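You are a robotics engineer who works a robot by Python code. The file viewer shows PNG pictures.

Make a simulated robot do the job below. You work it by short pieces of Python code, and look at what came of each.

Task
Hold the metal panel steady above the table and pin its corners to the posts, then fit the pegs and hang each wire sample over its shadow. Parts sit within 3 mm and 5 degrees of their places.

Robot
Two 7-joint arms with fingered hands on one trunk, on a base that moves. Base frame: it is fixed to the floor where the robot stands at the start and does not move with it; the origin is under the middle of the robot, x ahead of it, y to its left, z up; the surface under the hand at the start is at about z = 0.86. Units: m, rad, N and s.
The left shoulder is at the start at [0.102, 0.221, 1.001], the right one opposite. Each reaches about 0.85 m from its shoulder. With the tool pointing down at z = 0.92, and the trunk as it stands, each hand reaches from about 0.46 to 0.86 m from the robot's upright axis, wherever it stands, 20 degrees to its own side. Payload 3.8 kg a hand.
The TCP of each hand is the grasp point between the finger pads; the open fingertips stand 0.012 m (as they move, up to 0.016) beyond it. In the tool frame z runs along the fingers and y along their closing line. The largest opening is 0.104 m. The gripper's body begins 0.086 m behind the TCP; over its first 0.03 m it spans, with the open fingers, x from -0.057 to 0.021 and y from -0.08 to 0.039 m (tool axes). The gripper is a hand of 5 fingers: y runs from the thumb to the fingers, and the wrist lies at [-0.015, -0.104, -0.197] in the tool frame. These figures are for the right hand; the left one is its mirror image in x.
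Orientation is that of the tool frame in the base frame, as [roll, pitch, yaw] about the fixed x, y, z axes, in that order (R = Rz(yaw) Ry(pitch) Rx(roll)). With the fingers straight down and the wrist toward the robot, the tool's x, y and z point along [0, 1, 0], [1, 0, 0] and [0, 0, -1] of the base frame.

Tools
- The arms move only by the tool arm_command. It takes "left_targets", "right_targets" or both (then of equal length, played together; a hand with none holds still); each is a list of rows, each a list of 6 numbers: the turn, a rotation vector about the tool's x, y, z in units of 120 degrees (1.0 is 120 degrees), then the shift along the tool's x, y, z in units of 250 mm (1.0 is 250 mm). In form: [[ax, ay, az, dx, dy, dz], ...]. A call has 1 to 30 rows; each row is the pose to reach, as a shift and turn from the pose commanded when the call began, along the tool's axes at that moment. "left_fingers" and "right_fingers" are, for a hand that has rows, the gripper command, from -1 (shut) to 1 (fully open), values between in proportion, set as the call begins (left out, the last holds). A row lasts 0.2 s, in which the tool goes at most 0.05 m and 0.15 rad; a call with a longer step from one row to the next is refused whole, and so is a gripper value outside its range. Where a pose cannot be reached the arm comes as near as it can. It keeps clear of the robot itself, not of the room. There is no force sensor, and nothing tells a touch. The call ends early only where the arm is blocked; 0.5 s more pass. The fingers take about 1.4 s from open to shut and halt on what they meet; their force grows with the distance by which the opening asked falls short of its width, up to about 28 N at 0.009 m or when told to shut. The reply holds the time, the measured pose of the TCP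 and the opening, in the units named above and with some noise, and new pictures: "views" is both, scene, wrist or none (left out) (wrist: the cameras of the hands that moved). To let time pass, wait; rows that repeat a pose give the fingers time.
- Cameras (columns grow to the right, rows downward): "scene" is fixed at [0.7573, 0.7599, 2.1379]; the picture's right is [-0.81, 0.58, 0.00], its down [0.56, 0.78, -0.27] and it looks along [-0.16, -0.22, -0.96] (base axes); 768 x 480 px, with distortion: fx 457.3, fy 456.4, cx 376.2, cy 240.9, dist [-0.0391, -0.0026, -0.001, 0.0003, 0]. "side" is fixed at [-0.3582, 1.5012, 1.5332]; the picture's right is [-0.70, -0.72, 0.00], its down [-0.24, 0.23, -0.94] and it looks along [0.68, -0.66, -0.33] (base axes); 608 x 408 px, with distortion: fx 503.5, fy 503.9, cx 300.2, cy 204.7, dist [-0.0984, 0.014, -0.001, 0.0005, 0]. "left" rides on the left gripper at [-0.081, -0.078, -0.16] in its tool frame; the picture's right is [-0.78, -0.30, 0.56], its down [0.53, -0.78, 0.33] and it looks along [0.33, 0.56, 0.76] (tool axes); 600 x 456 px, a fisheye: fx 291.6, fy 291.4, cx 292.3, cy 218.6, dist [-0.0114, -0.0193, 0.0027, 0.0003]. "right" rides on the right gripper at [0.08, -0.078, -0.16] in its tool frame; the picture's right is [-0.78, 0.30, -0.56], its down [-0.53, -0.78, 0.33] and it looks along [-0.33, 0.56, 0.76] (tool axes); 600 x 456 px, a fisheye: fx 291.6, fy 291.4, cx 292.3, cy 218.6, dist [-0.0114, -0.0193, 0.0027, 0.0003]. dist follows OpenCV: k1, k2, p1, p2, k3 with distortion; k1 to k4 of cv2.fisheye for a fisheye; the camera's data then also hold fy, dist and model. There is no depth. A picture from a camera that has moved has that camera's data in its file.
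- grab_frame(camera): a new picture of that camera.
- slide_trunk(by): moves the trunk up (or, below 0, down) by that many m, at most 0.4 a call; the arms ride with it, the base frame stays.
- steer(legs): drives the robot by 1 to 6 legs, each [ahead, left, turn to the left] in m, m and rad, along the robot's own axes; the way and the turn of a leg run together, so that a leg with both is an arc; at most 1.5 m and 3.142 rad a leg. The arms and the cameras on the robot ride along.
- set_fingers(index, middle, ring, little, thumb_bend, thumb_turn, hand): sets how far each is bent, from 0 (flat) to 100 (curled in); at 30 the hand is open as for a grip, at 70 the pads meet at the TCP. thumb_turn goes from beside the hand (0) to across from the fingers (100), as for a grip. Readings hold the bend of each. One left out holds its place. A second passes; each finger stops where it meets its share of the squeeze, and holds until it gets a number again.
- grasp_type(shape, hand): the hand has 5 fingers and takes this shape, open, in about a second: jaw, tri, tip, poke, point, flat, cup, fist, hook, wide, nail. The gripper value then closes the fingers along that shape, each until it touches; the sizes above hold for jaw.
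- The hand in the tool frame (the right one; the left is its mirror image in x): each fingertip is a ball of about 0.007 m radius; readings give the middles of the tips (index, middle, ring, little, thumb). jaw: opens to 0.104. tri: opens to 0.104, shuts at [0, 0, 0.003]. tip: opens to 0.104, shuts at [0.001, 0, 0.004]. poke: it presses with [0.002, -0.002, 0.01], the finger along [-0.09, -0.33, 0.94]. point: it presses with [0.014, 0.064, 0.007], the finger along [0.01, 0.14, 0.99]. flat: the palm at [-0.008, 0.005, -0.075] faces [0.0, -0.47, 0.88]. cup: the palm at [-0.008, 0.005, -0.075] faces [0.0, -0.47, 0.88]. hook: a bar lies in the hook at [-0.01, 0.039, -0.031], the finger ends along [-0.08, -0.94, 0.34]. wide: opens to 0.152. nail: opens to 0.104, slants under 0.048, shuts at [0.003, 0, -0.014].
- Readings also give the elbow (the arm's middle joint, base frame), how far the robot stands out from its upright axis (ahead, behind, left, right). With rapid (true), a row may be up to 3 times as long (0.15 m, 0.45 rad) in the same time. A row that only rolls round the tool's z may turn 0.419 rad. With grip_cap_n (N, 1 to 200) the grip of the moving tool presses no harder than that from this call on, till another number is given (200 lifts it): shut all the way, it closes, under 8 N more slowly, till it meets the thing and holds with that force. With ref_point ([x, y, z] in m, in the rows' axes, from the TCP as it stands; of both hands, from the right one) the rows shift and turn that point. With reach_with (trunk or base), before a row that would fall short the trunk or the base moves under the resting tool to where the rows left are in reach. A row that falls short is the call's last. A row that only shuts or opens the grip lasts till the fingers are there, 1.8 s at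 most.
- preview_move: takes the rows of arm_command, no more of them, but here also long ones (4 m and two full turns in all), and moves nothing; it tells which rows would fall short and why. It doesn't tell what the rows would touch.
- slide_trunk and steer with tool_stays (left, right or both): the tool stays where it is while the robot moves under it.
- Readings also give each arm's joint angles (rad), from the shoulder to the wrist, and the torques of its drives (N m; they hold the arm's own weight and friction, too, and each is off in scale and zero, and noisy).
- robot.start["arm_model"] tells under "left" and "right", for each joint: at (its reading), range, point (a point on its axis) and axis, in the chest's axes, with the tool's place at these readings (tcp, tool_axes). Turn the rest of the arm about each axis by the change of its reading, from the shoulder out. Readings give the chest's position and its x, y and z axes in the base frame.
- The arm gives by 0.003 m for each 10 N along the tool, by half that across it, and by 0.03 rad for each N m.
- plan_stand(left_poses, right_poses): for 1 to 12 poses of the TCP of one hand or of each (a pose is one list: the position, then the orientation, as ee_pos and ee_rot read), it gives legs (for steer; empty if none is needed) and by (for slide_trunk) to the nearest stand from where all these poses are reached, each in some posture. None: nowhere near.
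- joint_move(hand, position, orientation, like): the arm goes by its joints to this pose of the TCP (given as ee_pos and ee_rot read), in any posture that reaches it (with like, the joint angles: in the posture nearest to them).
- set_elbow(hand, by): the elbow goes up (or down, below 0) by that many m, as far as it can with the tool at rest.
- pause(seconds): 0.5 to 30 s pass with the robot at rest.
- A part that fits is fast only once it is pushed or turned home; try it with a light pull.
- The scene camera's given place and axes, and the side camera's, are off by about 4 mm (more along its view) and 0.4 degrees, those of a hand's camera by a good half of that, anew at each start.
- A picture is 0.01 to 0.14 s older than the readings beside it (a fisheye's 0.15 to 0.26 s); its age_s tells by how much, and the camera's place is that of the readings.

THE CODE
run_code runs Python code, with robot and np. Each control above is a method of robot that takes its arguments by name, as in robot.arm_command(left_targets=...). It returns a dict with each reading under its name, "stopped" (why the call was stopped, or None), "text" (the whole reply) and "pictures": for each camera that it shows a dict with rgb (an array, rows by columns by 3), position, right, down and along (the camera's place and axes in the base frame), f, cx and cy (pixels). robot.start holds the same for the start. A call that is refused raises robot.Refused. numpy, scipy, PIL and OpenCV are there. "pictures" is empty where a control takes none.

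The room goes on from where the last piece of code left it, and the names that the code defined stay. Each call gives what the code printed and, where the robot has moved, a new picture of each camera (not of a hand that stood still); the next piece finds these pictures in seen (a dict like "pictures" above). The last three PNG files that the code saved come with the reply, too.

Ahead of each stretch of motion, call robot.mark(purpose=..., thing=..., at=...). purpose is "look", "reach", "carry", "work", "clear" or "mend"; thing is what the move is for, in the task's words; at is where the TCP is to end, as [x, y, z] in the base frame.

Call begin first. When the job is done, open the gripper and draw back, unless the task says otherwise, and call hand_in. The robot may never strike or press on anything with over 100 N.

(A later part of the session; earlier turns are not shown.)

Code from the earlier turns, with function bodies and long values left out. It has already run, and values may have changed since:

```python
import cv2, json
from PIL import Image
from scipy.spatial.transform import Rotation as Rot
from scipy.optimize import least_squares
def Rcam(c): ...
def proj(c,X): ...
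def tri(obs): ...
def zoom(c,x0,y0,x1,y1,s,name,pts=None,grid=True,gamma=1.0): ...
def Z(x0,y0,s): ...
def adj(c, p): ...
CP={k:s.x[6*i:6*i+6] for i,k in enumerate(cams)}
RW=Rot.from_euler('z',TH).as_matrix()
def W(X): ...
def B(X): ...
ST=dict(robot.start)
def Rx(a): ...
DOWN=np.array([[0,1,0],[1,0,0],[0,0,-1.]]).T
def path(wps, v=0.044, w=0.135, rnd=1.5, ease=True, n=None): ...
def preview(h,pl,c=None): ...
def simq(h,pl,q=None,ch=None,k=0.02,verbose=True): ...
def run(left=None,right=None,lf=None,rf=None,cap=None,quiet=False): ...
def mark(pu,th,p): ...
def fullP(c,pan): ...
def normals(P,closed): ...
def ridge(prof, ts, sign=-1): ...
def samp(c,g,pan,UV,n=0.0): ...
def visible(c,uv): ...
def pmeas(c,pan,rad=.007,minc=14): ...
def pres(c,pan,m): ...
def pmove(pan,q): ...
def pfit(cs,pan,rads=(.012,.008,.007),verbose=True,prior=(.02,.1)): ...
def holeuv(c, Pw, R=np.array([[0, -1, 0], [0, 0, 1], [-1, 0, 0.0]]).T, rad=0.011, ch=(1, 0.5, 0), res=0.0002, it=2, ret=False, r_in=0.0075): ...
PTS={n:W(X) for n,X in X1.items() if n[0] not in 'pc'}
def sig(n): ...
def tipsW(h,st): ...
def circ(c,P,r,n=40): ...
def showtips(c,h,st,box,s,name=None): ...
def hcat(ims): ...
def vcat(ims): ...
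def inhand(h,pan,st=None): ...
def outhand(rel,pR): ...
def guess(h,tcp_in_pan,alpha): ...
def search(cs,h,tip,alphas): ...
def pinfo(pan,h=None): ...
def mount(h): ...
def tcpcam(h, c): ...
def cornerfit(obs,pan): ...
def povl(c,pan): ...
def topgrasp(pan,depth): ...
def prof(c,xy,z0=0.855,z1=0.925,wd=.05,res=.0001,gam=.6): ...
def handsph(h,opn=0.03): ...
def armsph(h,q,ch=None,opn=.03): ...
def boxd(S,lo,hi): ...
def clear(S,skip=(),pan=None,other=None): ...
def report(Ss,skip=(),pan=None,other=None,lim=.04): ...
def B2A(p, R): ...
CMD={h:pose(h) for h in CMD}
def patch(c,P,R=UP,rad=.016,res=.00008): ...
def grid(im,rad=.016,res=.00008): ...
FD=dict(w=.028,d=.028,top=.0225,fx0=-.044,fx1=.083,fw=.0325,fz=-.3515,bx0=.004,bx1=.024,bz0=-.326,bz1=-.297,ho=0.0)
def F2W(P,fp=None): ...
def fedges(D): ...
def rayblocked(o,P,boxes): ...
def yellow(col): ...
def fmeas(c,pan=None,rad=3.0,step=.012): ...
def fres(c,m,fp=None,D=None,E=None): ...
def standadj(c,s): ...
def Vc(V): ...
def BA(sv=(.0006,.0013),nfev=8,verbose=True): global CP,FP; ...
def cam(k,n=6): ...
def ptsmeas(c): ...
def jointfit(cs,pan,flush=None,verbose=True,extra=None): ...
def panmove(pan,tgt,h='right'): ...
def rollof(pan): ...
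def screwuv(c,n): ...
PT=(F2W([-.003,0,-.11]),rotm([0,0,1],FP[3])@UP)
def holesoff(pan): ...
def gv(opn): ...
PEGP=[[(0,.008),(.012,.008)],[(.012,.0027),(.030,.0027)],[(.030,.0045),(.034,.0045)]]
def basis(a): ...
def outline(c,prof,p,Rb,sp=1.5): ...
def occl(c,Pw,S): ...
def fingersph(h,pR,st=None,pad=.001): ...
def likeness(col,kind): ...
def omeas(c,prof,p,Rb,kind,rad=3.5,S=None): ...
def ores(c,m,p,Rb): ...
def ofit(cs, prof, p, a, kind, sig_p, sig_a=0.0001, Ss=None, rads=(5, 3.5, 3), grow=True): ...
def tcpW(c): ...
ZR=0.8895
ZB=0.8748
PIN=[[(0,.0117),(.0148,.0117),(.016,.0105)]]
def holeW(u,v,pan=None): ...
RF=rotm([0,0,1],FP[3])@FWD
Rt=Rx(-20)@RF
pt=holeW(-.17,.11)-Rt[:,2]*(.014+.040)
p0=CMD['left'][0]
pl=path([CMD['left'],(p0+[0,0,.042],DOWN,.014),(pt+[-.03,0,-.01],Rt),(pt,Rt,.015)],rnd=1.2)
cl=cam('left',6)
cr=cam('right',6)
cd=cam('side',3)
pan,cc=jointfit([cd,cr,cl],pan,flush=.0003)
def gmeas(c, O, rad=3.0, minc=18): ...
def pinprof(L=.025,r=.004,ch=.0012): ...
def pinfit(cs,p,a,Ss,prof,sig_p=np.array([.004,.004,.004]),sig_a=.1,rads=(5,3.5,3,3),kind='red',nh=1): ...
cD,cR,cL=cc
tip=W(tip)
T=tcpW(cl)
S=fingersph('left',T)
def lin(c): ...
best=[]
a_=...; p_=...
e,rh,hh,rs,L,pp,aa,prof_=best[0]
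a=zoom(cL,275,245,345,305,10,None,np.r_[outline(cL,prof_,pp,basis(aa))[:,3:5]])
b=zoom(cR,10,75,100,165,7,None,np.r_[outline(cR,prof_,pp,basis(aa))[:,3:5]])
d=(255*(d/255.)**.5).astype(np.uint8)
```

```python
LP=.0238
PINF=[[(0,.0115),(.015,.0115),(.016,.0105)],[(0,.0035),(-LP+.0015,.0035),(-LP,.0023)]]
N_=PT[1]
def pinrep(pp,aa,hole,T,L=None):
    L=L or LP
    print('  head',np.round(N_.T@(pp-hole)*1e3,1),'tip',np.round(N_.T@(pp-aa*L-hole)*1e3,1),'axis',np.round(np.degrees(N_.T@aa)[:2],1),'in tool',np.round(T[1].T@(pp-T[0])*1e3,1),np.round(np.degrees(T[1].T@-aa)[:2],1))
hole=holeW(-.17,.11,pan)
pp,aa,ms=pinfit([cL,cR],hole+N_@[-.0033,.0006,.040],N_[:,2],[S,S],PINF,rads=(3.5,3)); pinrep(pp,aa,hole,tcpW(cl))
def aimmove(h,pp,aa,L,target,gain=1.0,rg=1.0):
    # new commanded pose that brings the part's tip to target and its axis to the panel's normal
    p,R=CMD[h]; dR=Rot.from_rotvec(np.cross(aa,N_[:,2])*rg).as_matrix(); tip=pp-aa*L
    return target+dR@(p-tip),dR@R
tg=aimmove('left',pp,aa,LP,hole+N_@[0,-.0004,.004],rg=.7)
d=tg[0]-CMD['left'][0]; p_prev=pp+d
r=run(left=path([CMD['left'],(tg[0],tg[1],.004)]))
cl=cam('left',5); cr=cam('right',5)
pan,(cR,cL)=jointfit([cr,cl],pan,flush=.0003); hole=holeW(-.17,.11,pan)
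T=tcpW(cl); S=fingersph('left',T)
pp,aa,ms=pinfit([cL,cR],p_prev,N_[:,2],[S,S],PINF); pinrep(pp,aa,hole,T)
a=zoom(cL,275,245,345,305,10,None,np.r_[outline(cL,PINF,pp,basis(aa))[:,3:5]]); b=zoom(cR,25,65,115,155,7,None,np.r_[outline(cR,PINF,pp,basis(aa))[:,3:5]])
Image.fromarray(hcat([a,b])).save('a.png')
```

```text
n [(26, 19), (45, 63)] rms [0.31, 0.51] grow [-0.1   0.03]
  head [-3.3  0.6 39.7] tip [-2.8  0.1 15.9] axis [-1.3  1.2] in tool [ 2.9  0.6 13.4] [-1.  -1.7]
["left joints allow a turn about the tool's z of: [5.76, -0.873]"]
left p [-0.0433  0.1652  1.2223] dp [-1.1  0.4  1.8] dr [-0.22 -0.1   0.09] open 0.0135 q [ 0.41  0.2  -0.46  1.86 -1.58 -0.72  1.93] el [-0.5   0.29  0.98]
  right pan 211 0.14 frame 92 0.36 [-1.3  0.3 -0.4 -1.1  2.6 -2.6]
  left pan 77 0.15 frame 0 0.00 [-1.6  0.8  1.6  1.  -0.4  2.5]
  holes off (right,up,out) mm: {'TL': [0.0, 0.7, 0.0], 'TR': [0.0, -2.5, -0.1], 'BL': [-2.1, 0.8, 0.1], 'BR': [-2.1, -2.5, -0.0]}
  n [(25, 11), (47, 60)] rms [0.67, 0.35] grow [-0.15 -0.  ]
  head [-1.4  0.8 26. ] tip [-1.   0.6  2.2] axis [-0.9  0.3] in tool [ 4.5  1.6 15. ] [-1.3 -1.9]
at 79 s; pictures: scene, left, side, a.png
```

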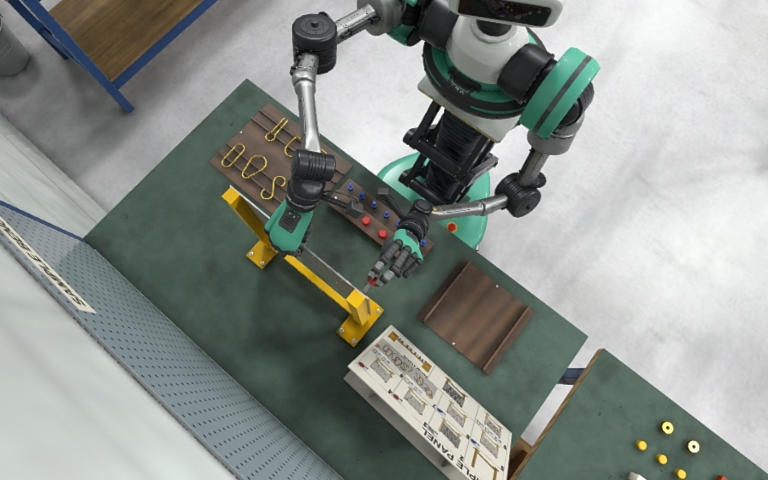

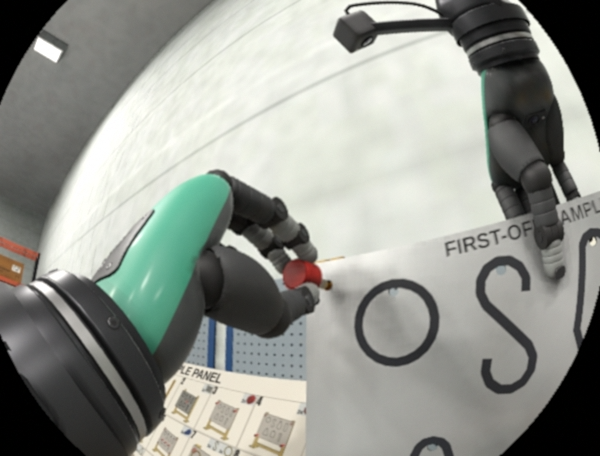

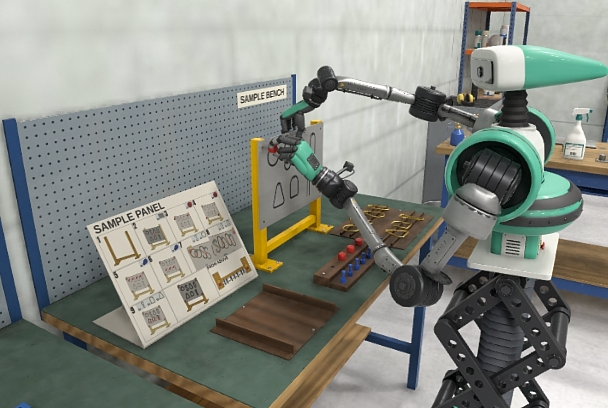

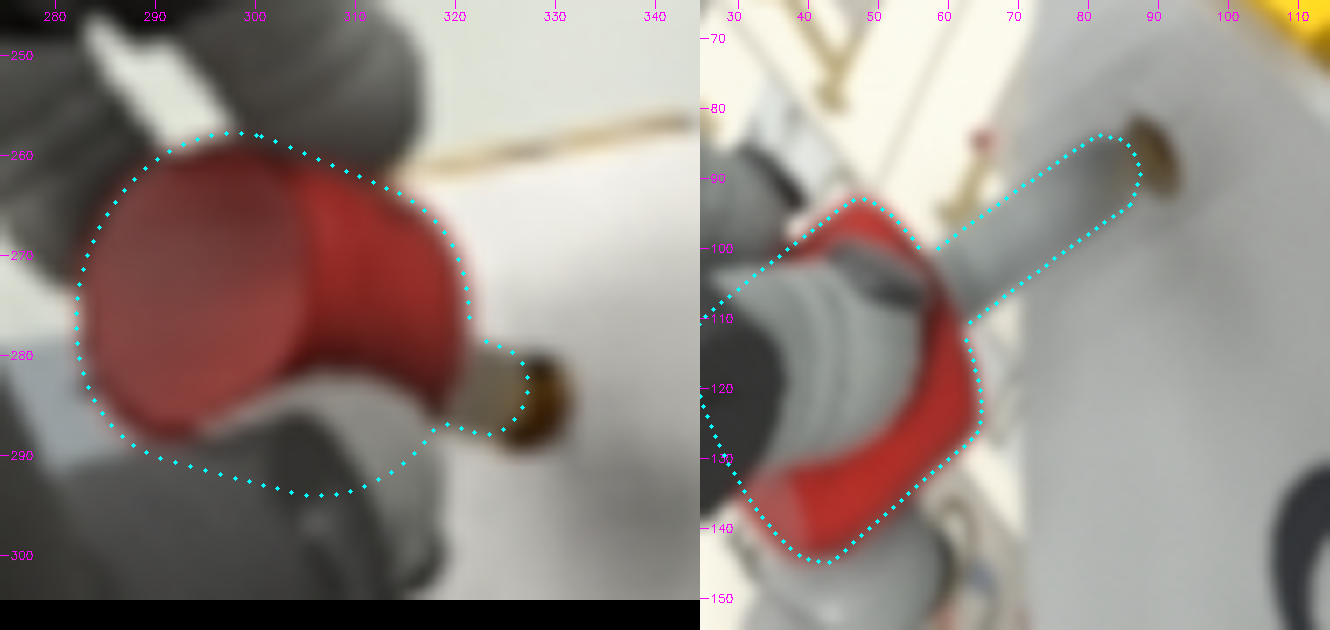

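```python
def toolof(c):
    # TCP pose that belongs to a corrected camera
    h=c['name']; t,M=mount(h); p=CP[h]; M2=Rot.from_rotvec(p[3:]).as_matrix().T@M; t2=t+M.T@p[:3]
    R=RW.T@Rcam(c).T@M2; return W(c['position'])-R@t2,R
T=toolof(cL); pinrep(pp,aa,hole,T); pin_t=(T[1].T@(pp-T[0]),T[1].T@aa)
tg=aimmove('left',pp,aa,LP,hole+N_@[0,-.0003,.0018],rg=.5)
tin=tg[0]-N_[:,2]*.0138
mark('work','pin',tin)
tq=np.array(ST['left_joint torques'])
r=run(left=[tg,tg]+path([tg,(tin,tg[1],.003)]))
print(np.round(np.array(ST['left_joint torques'])-tq,2),ST['left_fingertips'])
cl=cam('left',4); cr=cam('right',4)
pan,(cR,cL)=jointfit([cr,cl],pan,flush=.0003); hole=holeW(-.17,.11,pan)
T=toolof(cL); S=fingersph('left',T)
pp,aa,ms,info=ofit([cL,cR],PINF[:1],T[0]+T[1]@pin_t[0],T[1]@pin_t[1],'red',np.array([.004]*3),.03,Ss=[S,S]); print(info); pinrep(pp,aa,hole,T)
a=zoom(cL,275,245,345,305,10,None,ms[0][:,3:5]); b=zoom(cr,25,65,115,155,7,None,ms[1][:,3:5])
Image.fromarray(hcat([a,b])).save('a.png')
```

```text
head [-1.4  0.8 26. ] tip [-1.   0.6  2.2] axis [-0.9  0.3] in tool [ 2.3  0.6 14.6] [-1.4 -1.9]
["left joints allow a turn about the tool's z of: [5.76, -1.047]"]
left p [-0.0302  0.1643  1.2207] dp [-2.2  0.9  1.2] dr [ 0.07 -0.25  0.16] open 0.0126 q [ 0.46  0.22 -0.49  1.79 -1.59 -0.75  1.97] el [-0.49  0.3   0.99]
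[ 0.74 -0.12  0.51 -0.65  0.14  0.22 -0.07] [[-0.0092, 0.0095, 0.0027], [0.0085, 0.0141, 0.0047], [0.0247, -0.0041, -0.0658], [0.0369, -0.0063, -0.0713], [-0.0029, -0.0158, 0.0015]]
  right pan 213 0.14 frame 92 0.41 [-1.4  0.3 -0.3 -0.9  2.3 -2.7]
  left pan 72 0.16 frame 1 0.15 [-2.3 -0.1  1.5  1.2 -0.3  0.8]
  holes off (right,up,out) mm: {'TL': [0.1, -1.0, 0.1], 'TR': [0.1, -1.2, -0.1], 'BL': [-0.1, -1.0, 0.1], 'BR': [-0.1, -1.2, -0.0]}
n [23, 47] rms [0.23, 0.31] grow [-0.16  0.04]
  head [-0.2  0.5 14.5] tip [ 0.1 -0.7 -9.3] axis [-0.7  2.9] in tool [ 2.3  0.1 13.6] [-0.8 -4.8]
at 81 s; pictures: scene, left, side, a.png
```

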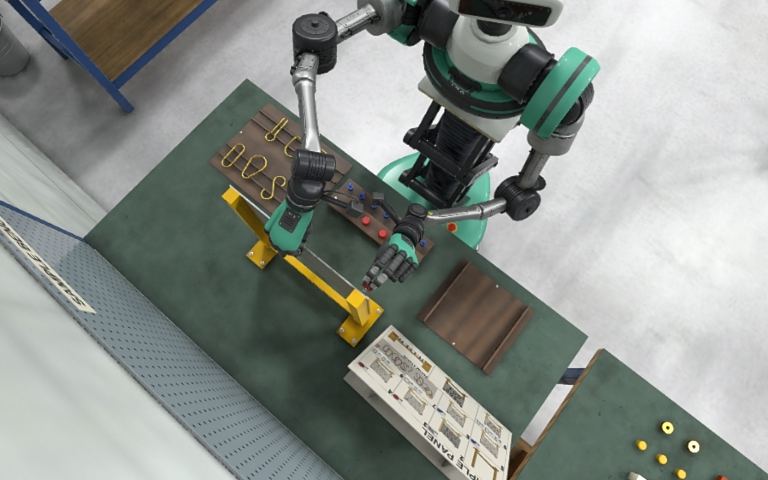

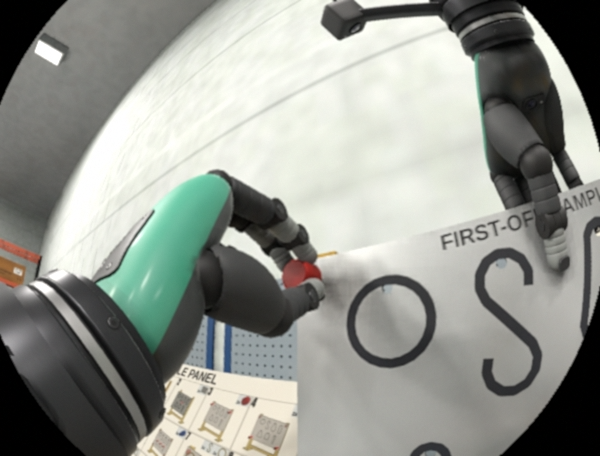

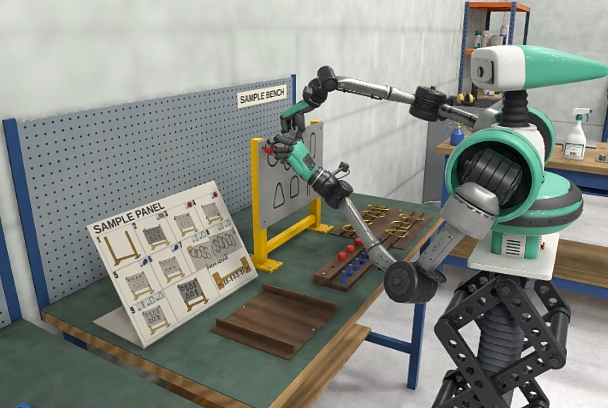

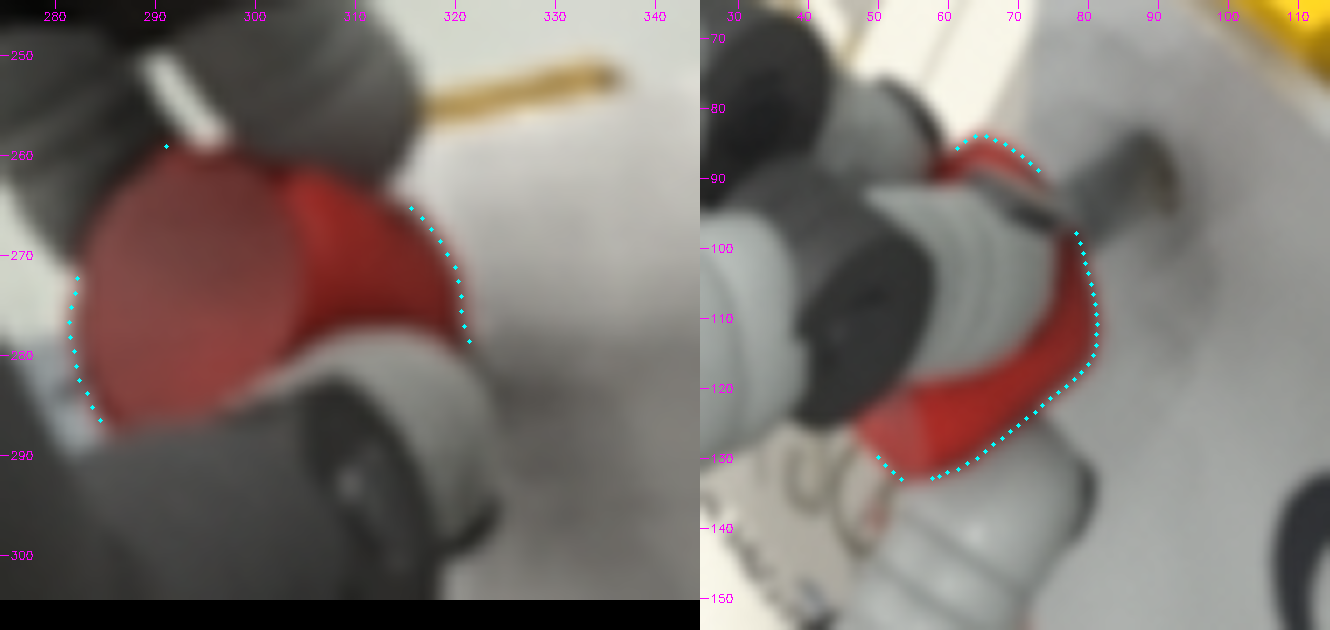

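```python
p,R=CMD['left']; tin=p-N_[:,2]*(.0145+.004)+[0,0,.0003]
pr,Rr=CMD['right']
mark('work','pin',tin)
tq=np.array(ST['left_joint torques'])
pl=path([CMD['left'],(tin,R,.0035)])
r=run(left=pl,right=path([CMD['right'],(pr+[0,0,.0007],Rr,.0003)]))
print(np.round(np.array(ST['left_joint torques'])-tq,2),ST['left_fingertips'])
cl=cam('left',4); cr=cam('right',4)
pan,(cR,cL)=jointfit([cr,cl],pan,flush=.0003); hole=holeW(-.17,.11,pan)
T=toolof(cL); S=fingersph('left',T)
pp,aa,ms,info=ofit([cL,cR],PINF[:1],hole+N_[:,2]*.001,N_[:,2],'red',np.array([.004]*3),.03,Ss=[S,S]); print(info); pinrep(pp,aa,hole,T)
a=zoom(cL,275,245,345,305,10,None,ms[0][:,3:5]); b=zoom(cr,35,55,125,145,7,None,ms[1][:,3:5])
Image.fromarray(hcat([a,b])).save('a.png')
```

```text
["left joints allow a turn about the tool's z of: [2.618, -1.047]", "right joints allow a turn about the tool's z of: [0.873, -0.349]"]
left p [-0.0169  0.1627  1.2219] dp [-7.4 -0.7  2.1] dr [ 0.07 -0.25  0.16] open 0.0127 q [ 0.5   0.21 -0.5   1.72 -1.6  -0.75  2.  ] el [-0.47  0.29  0.99]
right p [8.0000e-04 2.0000e-04 1.2022e+00] dp [-1.7 -0.5  1.4] dr [ 0.1  -0.35  0.29] open 0.0001 q [ 1.87  0.24 -1.49  1.03 -1.89  1.32 -2.42] el [-0.34 -0.23  1.32]
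[ 2.78  0.35  1.39 -0.79  0.14  0.1   0.07] [[-0.007, 0.009, 0.0026], [0.009, 0.0147, 0.004], [0.0247, -0.0041, -0.0658], [0.0369, -0.0063, -0.0713], [-0.0008, -0.0139, 0.0026]]
  right pan 212 0.13 frame 83 0.25 [-0.5  0.5 -1.  -1.2  0.5 -1.8]
  left pan 68 0.19 frame 0 0.00 [0.3 1.3 1.2 0.5 0.  1.2]
  holes off (right,up,out) mm: {'TL': [-0.9, -0.7, -0.2], 'TR': [-0.9, 0.5, 0.4], 'BL': [-0.2, -0.7, 1.0], 'BR': [-0.2, 0.5, 1.6]}
n [22, 35] rms [0.12, 0.27] grow [-0.14 -0.12]
  head [ 0.6 -0.5  0.7] tip [  0.2  -2.6 -23. ] axis [1.1 4.9] in tool [ 3.7 -0.2 12.9] [ 1.6 -6. ]
at 84 s; pictures: scene, left, side, a.png
```

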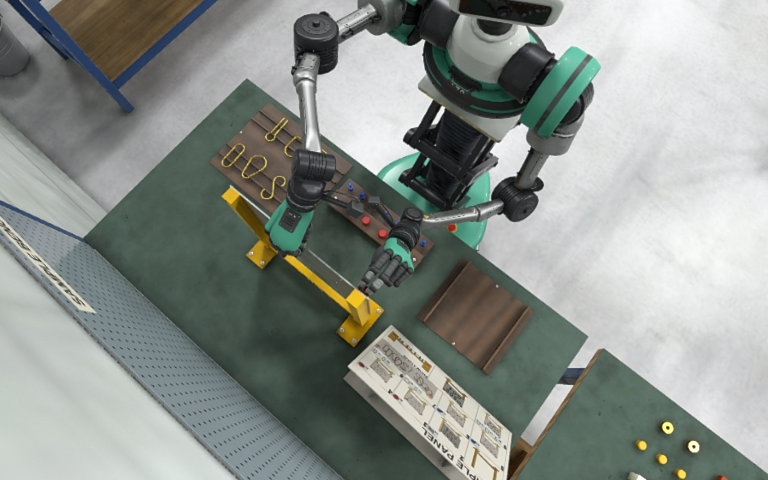

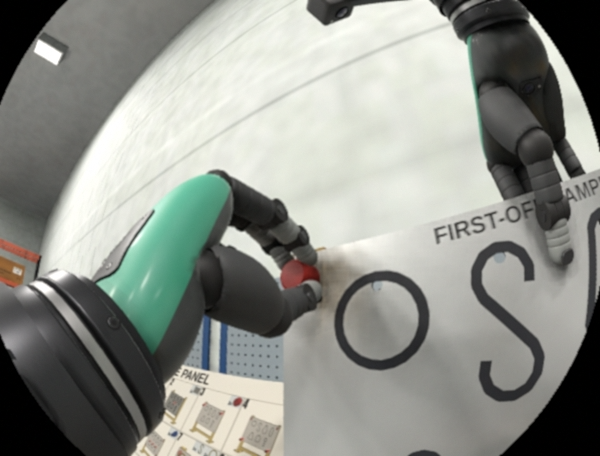

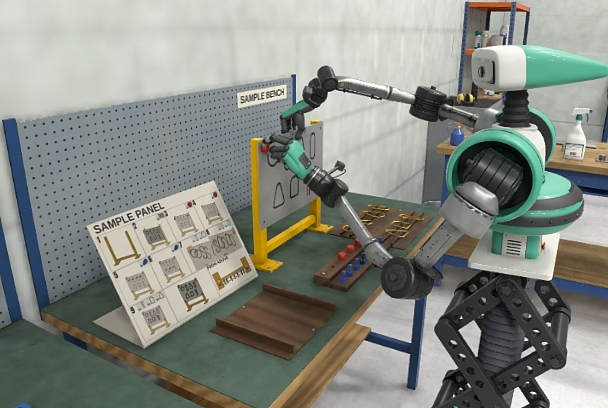

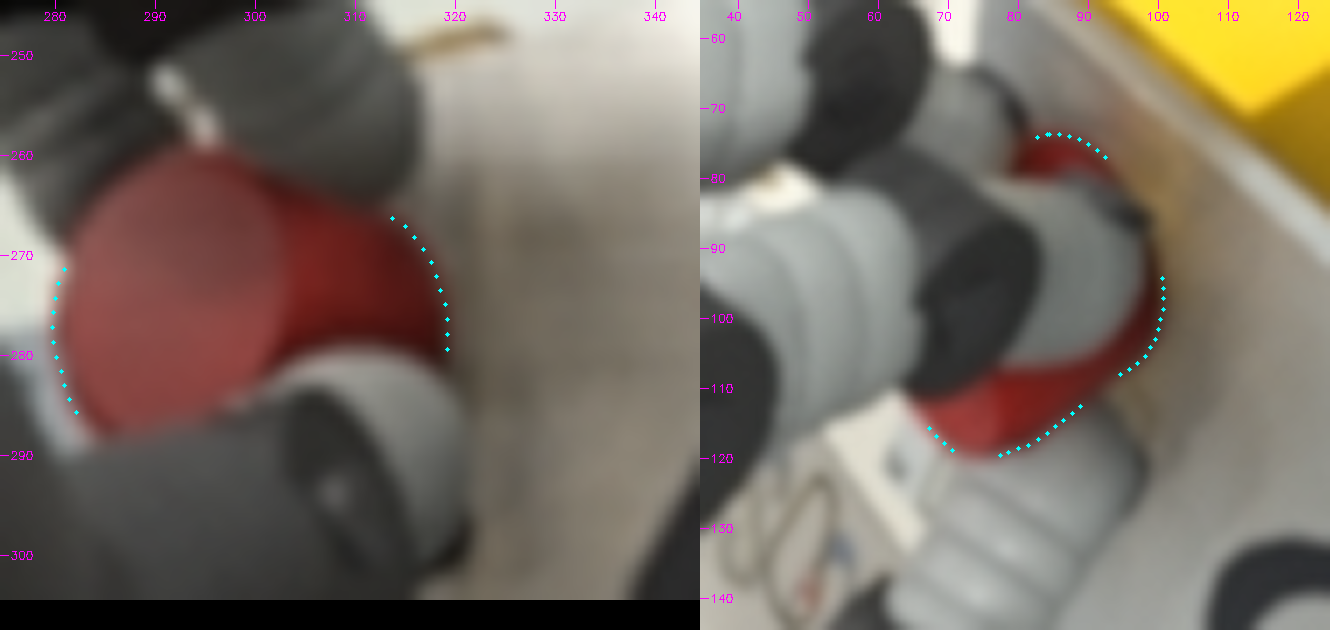

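```python
p,R=CMD['left']; tb=p+N_[:,2]*(.0062+.005)
mark('work','pin',tb)
r=run(left=path([CMD['left'],(p+N_[:,2]*.006,R,.002),(tb,R,.002)]),lf=-1,cap=3)
print(ST['left_fingertips'])
cl=cam('left',4); cr=cam('right',4)
pan,(cR,cL)=jointfit([cr,cl],pan); hole=holeW(-.17,.11,pan)
T=toolof(cL); S=fingersph('left',T)
pp,aa,ms,info=ofit([cL,cR],PINF[:1],hole+N_[:,2]*.001,N_[:,2],'red',np.array([.004]*3),.02,Ss=[S,S]); print(info); pinrep(pp,aa,hole,T)
a=zoom(cL,275,245,345,305,10,None,ms[0][:,3:5]); b=zoom(cr,35,55,125,145,7,None,ms[1][:,3:5])
Image.fromarray(hcat([a,b])).save('a.png')
```

```text
["left joints allow a turn about the tool's z of: [2.618, -1.047]"]
left p [-0.0217  0.1643  1.2222] dp [-1.   0.9  2.4] dr [ 0.13 -0.3   0.07] open 0.0157 q [ 0.49  0.21 -0.49  1.75 -1.6  -0.75  1.99] el [-0.48  0.3   1.  ]
[[-0.0087, 0.0117, 0.003], [0.0088, 0.0153, 0.0052], [0.0246, -0.0059, -0.0621], [0.0362, -0.0072, -0.0675], [-0.002, -0.0178, 0.0034]]
  right pan 211 0.14 frame 94 0.31 [-0.7 -0.  -0.2  0.2  2.2 -2.7]
  left pan 68 0.19 frame 0 0.00 [-1.7  0.4  0.7  0.6 -0.5  1.9]
  holes off (right,up,out) mm: {'TL': [-0.8, -0.9, 0.3], 'TR': [-0.8, -1.7, 0.0], 'BL': [-1.3, -0.9, 0.3], 'BR': [-1.3, -1.7, 0.1]}
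n [37, 48] rms [0.25, 0.22] grow [-0.18  0.12]
  head [0.7 0.1 0.6] tip [  0.5  -0.6 -23.2] axis [0.6 1.7] in tool [ 2.4 -1.1 17.1] [ 0.2 -3.2]
at 86 s; pictures: scene, left, side, a.png
```

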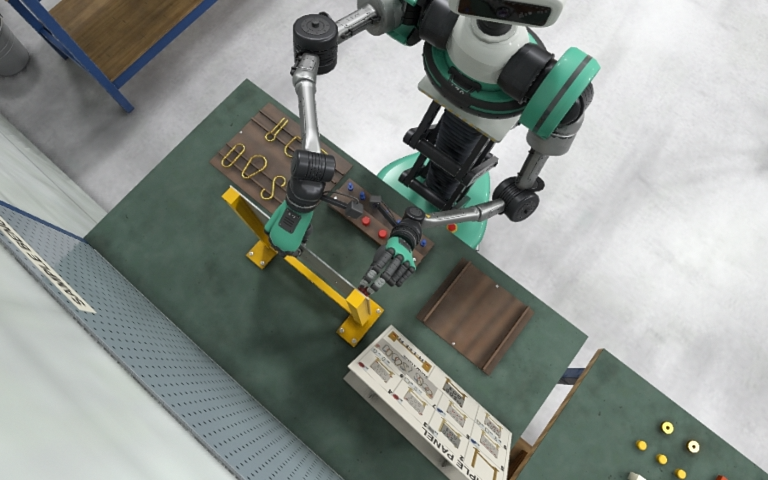

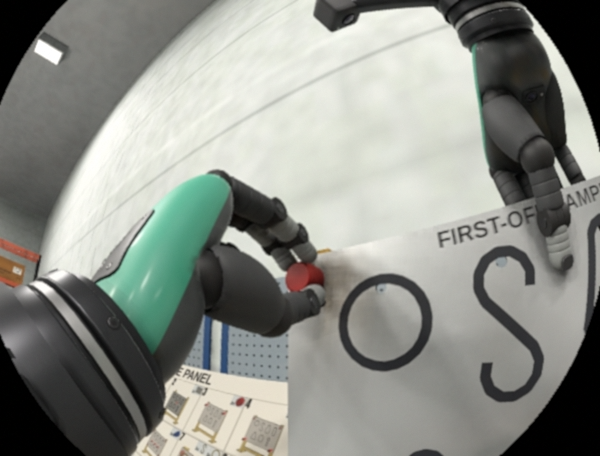

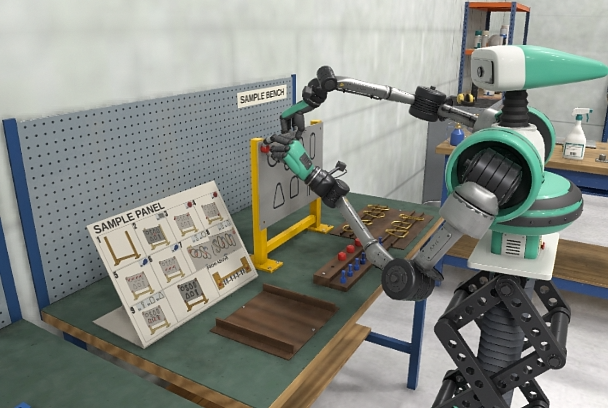

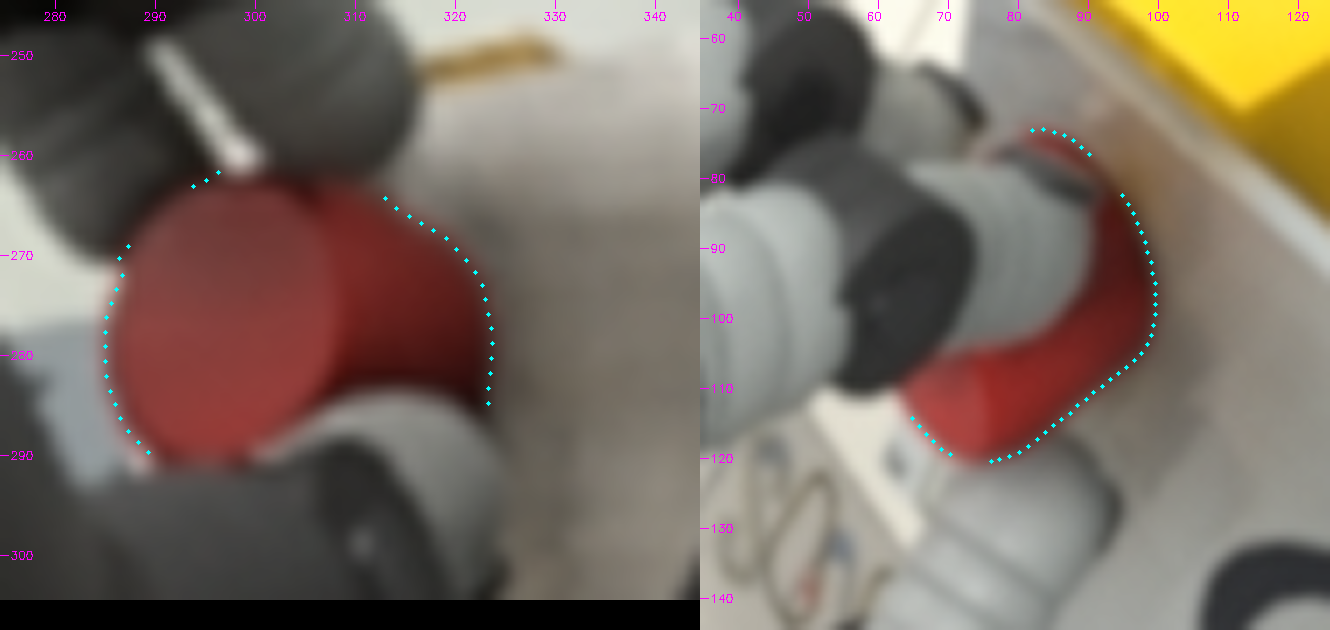

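```python
p,R=CMD['left']
gp=np.r_[PTS['red2'][:2]+[-.003,-.001],.9026]
pl=path([CMD['left'],(p+N_[:,2]*.004,R,.002),(p+N_[:,2]*.035,R,.02),(gp+[0,0,.05],DOWN),(gp+[0,0,.015],DOWN,.02),(gp,DOWN,.008)],rnd=1.3)
o=simq('left',pl,verbose=False); SR=armsph('right',np.array(ST['right_joint angles']),opn=0)
report([armsph('left',q[:7]) for q in o[3:-3]],pan=PT,other=SR); print(len(pl))
mark('reach','pin',gp)
r=run(left=pl,lf=gv(.038),cap=200)
cl=cam('left',3); T=toolof(cl); S=fingersph('left',T)
pp,_,_,info=ofit([cl],PIN,np.r_[PTS['red2'][:2],ZR],[0,0,1],'red',np.array([.005,.005,1e-5]),Ss=[S]); print(info,'pin in tool',np.round(T[1].T@(pp-T[0])*1e3,1))
cr=cam('right',4); zoom(cr,35,35,145,145,7,'a.png')
```

```text
clear: {'red2': (8, 14), 'blue4': (22, 14), 'trayR': (23, 14), 'red3': (23, 14), 'blue3': (27, 14), 'red1': (36, 14), 'panel': (37, 0), 'postL': (38, 0), 'trayB': (39, 14)}
21
["left joints allow a turn about the tool's z of: [4.014, -0.873]"]
left p [-0.206   0.0617  0.9029] dp [ 0.1 -0.4  0.3] dr [ 0.12 -0.49  0.22] open 0.0368 q [ 0.34  0.25 -0.71  2.   -0.06 -1.57  0.74] el [-0.52  0.3   0.97]
n [82] rms [0.3] grow [-0.11] pin in tool [-1.1  0.6 12.7]
at 92 s; pictures: scene, left, side, a.png
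```

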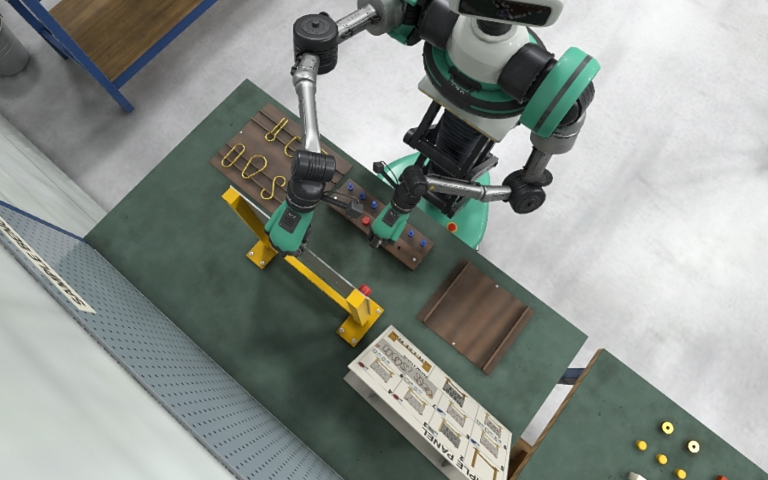

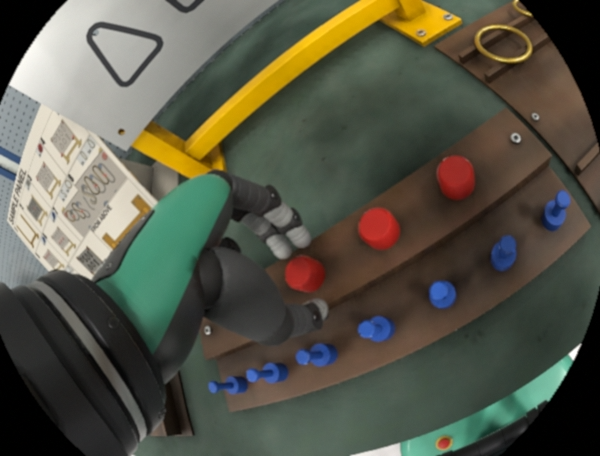

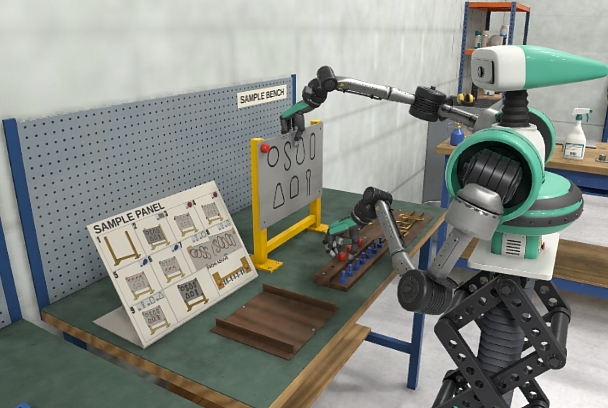

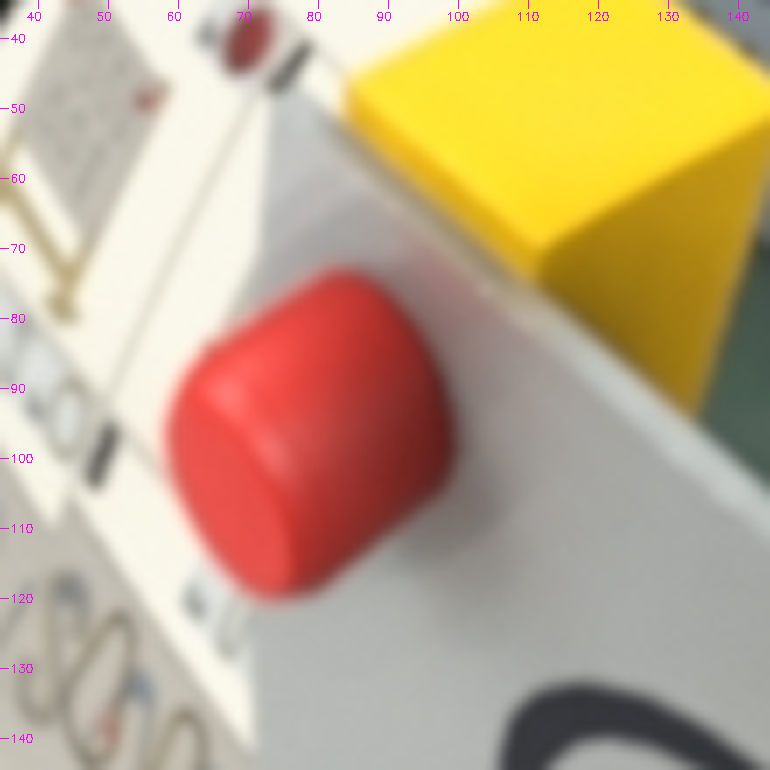

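```python
TRAY={'red0':[-.2027,-.0578],'red1':[-.2027,.002],'red2':[-.2024,.062],'blue0':[-.2578,-.1029],'blue1':[-.2576,-.0581],'blue2':[-.2572,-.0132],'blue3':[-.2569,.0321],'blue4':[-.2567,.0777],'blue5':[-.2568,.1224],'blue6':[-.2567,.1673]}
def trayP(n): return np.r_[TRAY[n],ZR if n[0]=='r' else ZB]
def trayfit(c,S,skip=()):
    d=np.zeros(6); I=np.eye(3); ns=[n for n in TRAY if n not in skip]; E=fedges(FD)
    for rad in (5,3.5):
        c2=adj(c,d); ms=[omeas(c2,PIN if n[0]=='r' else PEGP,trayP(n),I,'red' if n[0]=='r' else 'blue',rad,S) if visible(c2,proj(c2,B([trayP(n)])))[0] else np.zeros((0,8)) for n in ns]
        def f(q):
            c2=adj(c,q[:6]); return np.concatenate([(ores(c2,m,trayP(n),I)-q[6 if n[0]=='r' else 7])/.8 for n,m in zip(ns,ms) if len(m)]+[q[:6]/np.array([.001]*3+[.0015]*3),q[6:]/.3])
        d=least_squares(f,np.r_[d,0,0],loss='soft_l1',x_scale=[1e-3]*6+[1,1]).x[:6]
    return adj(c,d),d
def ingrip(h,n,nf=3):
    c=cam(h,nf); S=fingersph(h,toolof(c)); c2,d=trayfit(c,S,skip=(n,)); T=toolof(c2); S=fingersph(h,T)
    pp,aa,ms,info=ofit([c2],PIN if n[0]=='r' else PEGP,trayP(n),[0,0,1],'red' if n[0]=='r' else 'blue',np.array([.005,.005,1e-5]),Ss=[S])
    pt=T[1].T@(pp-T[0]); print(info,'cam corr',np.round(d*1e3,1),'in tool',np.round(pt*1e3,1),'at',np.round(pp,4)); return pt,c2
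pt_,_=ingrip('left','red2')
r=run(left=[CMD['left']],lf=-1); print(ST['left_fingertips'])
pt_,_=ingrip('left','red2')
hole=holeW(.17,.11,pan)
for roll in (0,25,45):
    Rt=Rx(roll)@RF; pt=hole-Rt[:,2]*(.013+.036)
    p0=CMD['left'][0]
    pl=path([CMD['left'],(p0+[0,0,.04],DOWN,.014),(pt+[-.035,0,-.01],Rt),(pt,Rt,.015)],rnd=1.2)
    o=simq('left',pl+[(pt+[.04,0,0],Rt)],verbose=False); print(roll,len(pl),np.round(o[-1,:7],2),'err %.3f'%o[:,7].max(),'min|j6| %.2f'%np.abs(o[:,5]).min(),'maxstep %.2f'%np.abs(np.diff(o[:,:7],axis=0)).max(),'m %.2f'%o[:,12].min())
    report([armsph('left',q[:7]) for q in o[3:-1]],pan=PT,other=SR,lim=.08); preview('left',pl+[(pt+[.04,0,0],Rt)])
```

```text
n [81] rms [0.29] grow [0.05] cam corr [-0.  -0.3 -1.9 -0.2 -0.7 -0.2] in tool [-0.3  1.3 14.3] at [-0.2024  0.0617  0.8895]
["left joints allow a turn about the tool's z of: [4.014, -0.873]"]
left p [-0.205   0.0626  0.9019] dp [ 1.1  0.4 -0.7] dr [ 0.12 -0.49  0.22] open 0.0138 q [ 0.34  0.25 -0.71  2.   -0.06 -1.57  0.74] el [-0.52  0.3   0.98]
[[-0.0095, 0.013, 0.0038], [0.0101, 0.0155, 0.0037], [0.0249, -0.0066, -0.0607], [0.0366, -0.0083, -0.0662], [-0.0007, -0.0154, 0.003]]
n [39] rms [0.19] grow [-0.01] cam corr [ 0.3 -1.3 -0.4 -0.  -0.   1.1] in tool [ 0.5  0.6 13.7] at [-0.2023  0.0621  0.8895]
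0 19 [ 1.12 -0.36 -1.21  0.8  -1.41 -1.15  1.88] err 0.000 min|j6| 1.15 maxstep 0.25 m 0.04
clear: {'red2': (32, 0), 'panel': (38, 15), 'postR': (39, 15), 'blue3': (41, 0), 'blue4': (42, 0), 'red1': (46, 0), 'trayR': (48, 0), 'red3': (48, 0), 'trayB': (64, 0), 'blue2': (68, 0), 'blue5': (71, 0), 'table': (76, 0)}
every row is in reach
left fingertips at the last pose, as now bent (base frame): [[0.792, 0.289, 1.234], [0.786, 0.308, 1.236], [0.721, 0.305, 1.214], [0.712, 0.314, 1.213], [0.789, 0.297, 1.206]]
25 19 [ 1.13 -0.16 -1.25  1.08 -1.29 -0.9   1.43] err 0.000 min|j6| 0.90 maxstep 0.20 m 0.24
clear: {'red2': (33, 0), 'panel': (37, 15), 'postR': (39, 15), 'blue3': (42, 0), 'blue4': (44, 0), 'red1': (46, 0), 'trayR': (49, 0), 'red3': (50, 0), 'trayB': (65, 0), 'blue2': (68, 0), 'arm': (68, 12), 'blue5': (72, 0), 'table': (77, 0)}
every row is in reach
left fingertips at the last pose, as now bent (base frame): [[0.793, 0.285, 1.228], [0.788, 0.301, 1.239], [0.721, 0.306, 1.225], [0.712, 0.314, 1.229], [0.787, 0.304, 1.207]]
45 20 [ 1.16 -0.06 -1.24  1.23 -1.07 -0.7   0.99] err 0.000 min|j6| 0.70 maxstep 0.18 m 0.33
clear: {'red2': (32, 0), 'panel': (37, 16), 'postR': (39, 16), 'blue3': (41, 0), 'blue4': (42, 0), 'red1': (45, 0), 'trayR': (47, 0), 'red3': (48, 0), 'trayB': (64, 0), 'arm': (66, 13), 'blue2': (68, 0), 'blue5': (70, 0), 'table': (76, 0)}
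every row is in reach
left fingertips at the last pose, as now bent (base frame): [[0.794, 0.283, 1.223], [0.79, 0.295, 1.239], [0.721, 0.303, 1.234], [0.713, 0.309, 1.241], [0.786, 0.308, 1.21]]
at 93 s; pictures: scene, left, side
```

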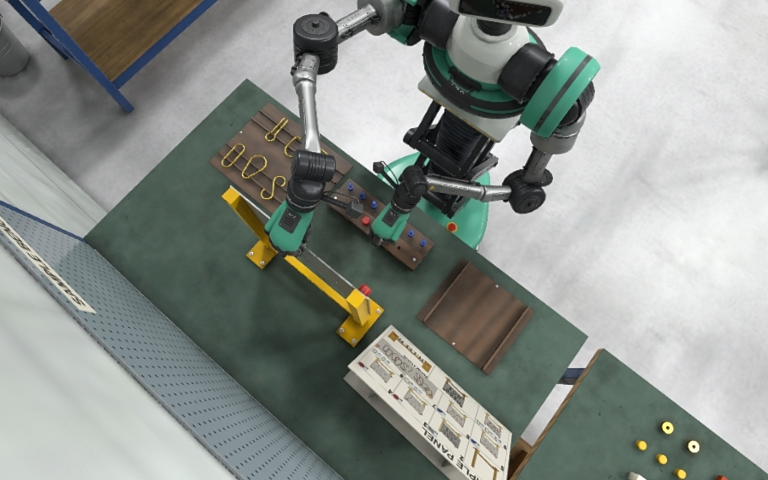

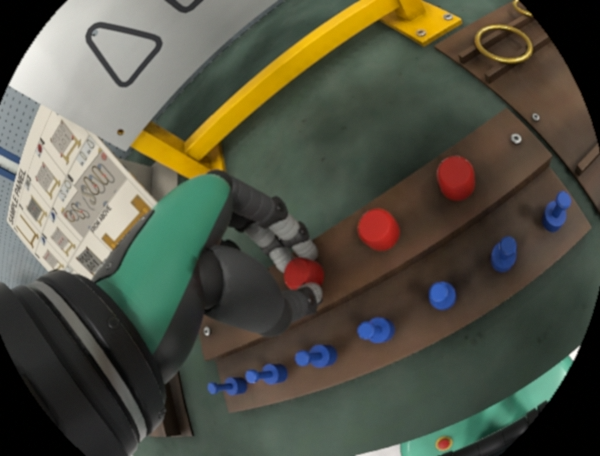

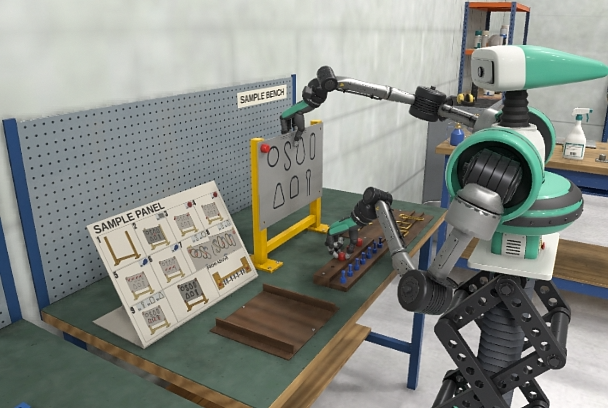

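```python
Rt=Rx(62)@RF; pt=hole-Rt[:,2]*(.014+.035)
p0=CMD['left'][0]
pl=path([CMD['left'],(p0+[0,0,.04],DOWN,.014),(pt+[-.035,0,-.01],Rt),(pt,Rt,.015)],rnd=1.2)
o=simq('left',pl,verbose=False); print(np.round(o[-1],2)); Ss=[armsph('left',q[:7]) for q in o[3:]]
dmin=min(clear(S_,other=SR)['arm'] for S_ in Ss); print(dmin)
if dmin>.04:
    mark('carry','pin',hole-Rt[:,2]*.014)
    r=run(left=pl)
    print(ST['left_fingertips'])
    cl=cam('left',6); cr=cam('right',6); cd=cam('side',3); cs=cam('scene',3)
    pan,(cD,cR,cL)=jointfit([cd,cr,cl],pan,flush=.0003); hole=holeW(.17,.11,pan)
    T=toolof(cL); S=fingersph('left',T)
    pp,aa,ms=pinfit([cL],T[0]+T[1]@[.001,.0005,.0138],-T[1][:,2],[S],PINF,sig_p=np.array([.004,.004,.0004]),sig_a=.05); pinrep(pp,aa,hole,T)
    a=zoom(cL,275,245,345,305,10,None,np.r_[outline(cL,PINF,pp,basis(aa))[:,3:5],proj(cL,B([hole]))])
    u,v=proj(cs,B([pp]))[0]; b=zoom(cs,u-20,v-20,u+20,v+20,15,None,outline(cs,PINF,pp,basis(aa),1)[:,3:5])
    Image.fromarray(hcat([a,b])).save('a.png'); zoom(cr,0,0,600,456,1.5,'b.png',proj(cR,B([pp,hole])))
```

```text
[ 1.18  0.05 -1.27  1.48 -0.66 -0.7   0.41  0.    0.   -0.36  0.23  1.13
  0.45]
0.06711461327238435
["left joints allow a turn about the tool's z of: [1.222, -1.222]"]
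left p [-0.0508 -0.1707  1.2208] dp [-0.6  0.5  0.7] dr [-0.23 -0.06  0.12] open 0.0137 q [ 1.23  0.07 -1.32  1.49 -0.65 -0.74  0.46] el [-0.35  0.24  1.14]
[[-0.0094, 0.0128, 0.0042], [0.0101, 0.0155, 0.0037], [0.0249, -0.0043, -0.0647], [0.0378, -0.0062, -0.0704], [0.0002, -0.0144, 0.0018]]
  side pan 161 0.13 frame 208 0.17 [-0.  -0.   0.   0.1 -0.2 -0.2]
  right pan 212 0.14 frame 99 0.58 [-0.3  0.  -0.4  0.6  2.1 -2.1]
  left pan 47 0.10 frame 0 0.00 [-1.7 -0.  -0.4 -0.3 -0.   0.9]
  holes off (right,up,out) mm: {'TL': [-0.6, -0.9, 0.3], 'TR': [-0.6, -2.1, 0.1], 'BL': [-1.3, -0.9, 0.2], 'BR': [-1.3, -2.1, 0.0]}
  n [(26, 17)] rms [0.49] grow [-0.24]
  head [-0.5  4.1 34.3] tip [-1.5  3.3 10.6] axis [2.3 1.9] in tool [ 1.   1.4 13.8] [-0.6 -2.6]
at 98 s; pictures: scene, left, side, a.png, b.png
```

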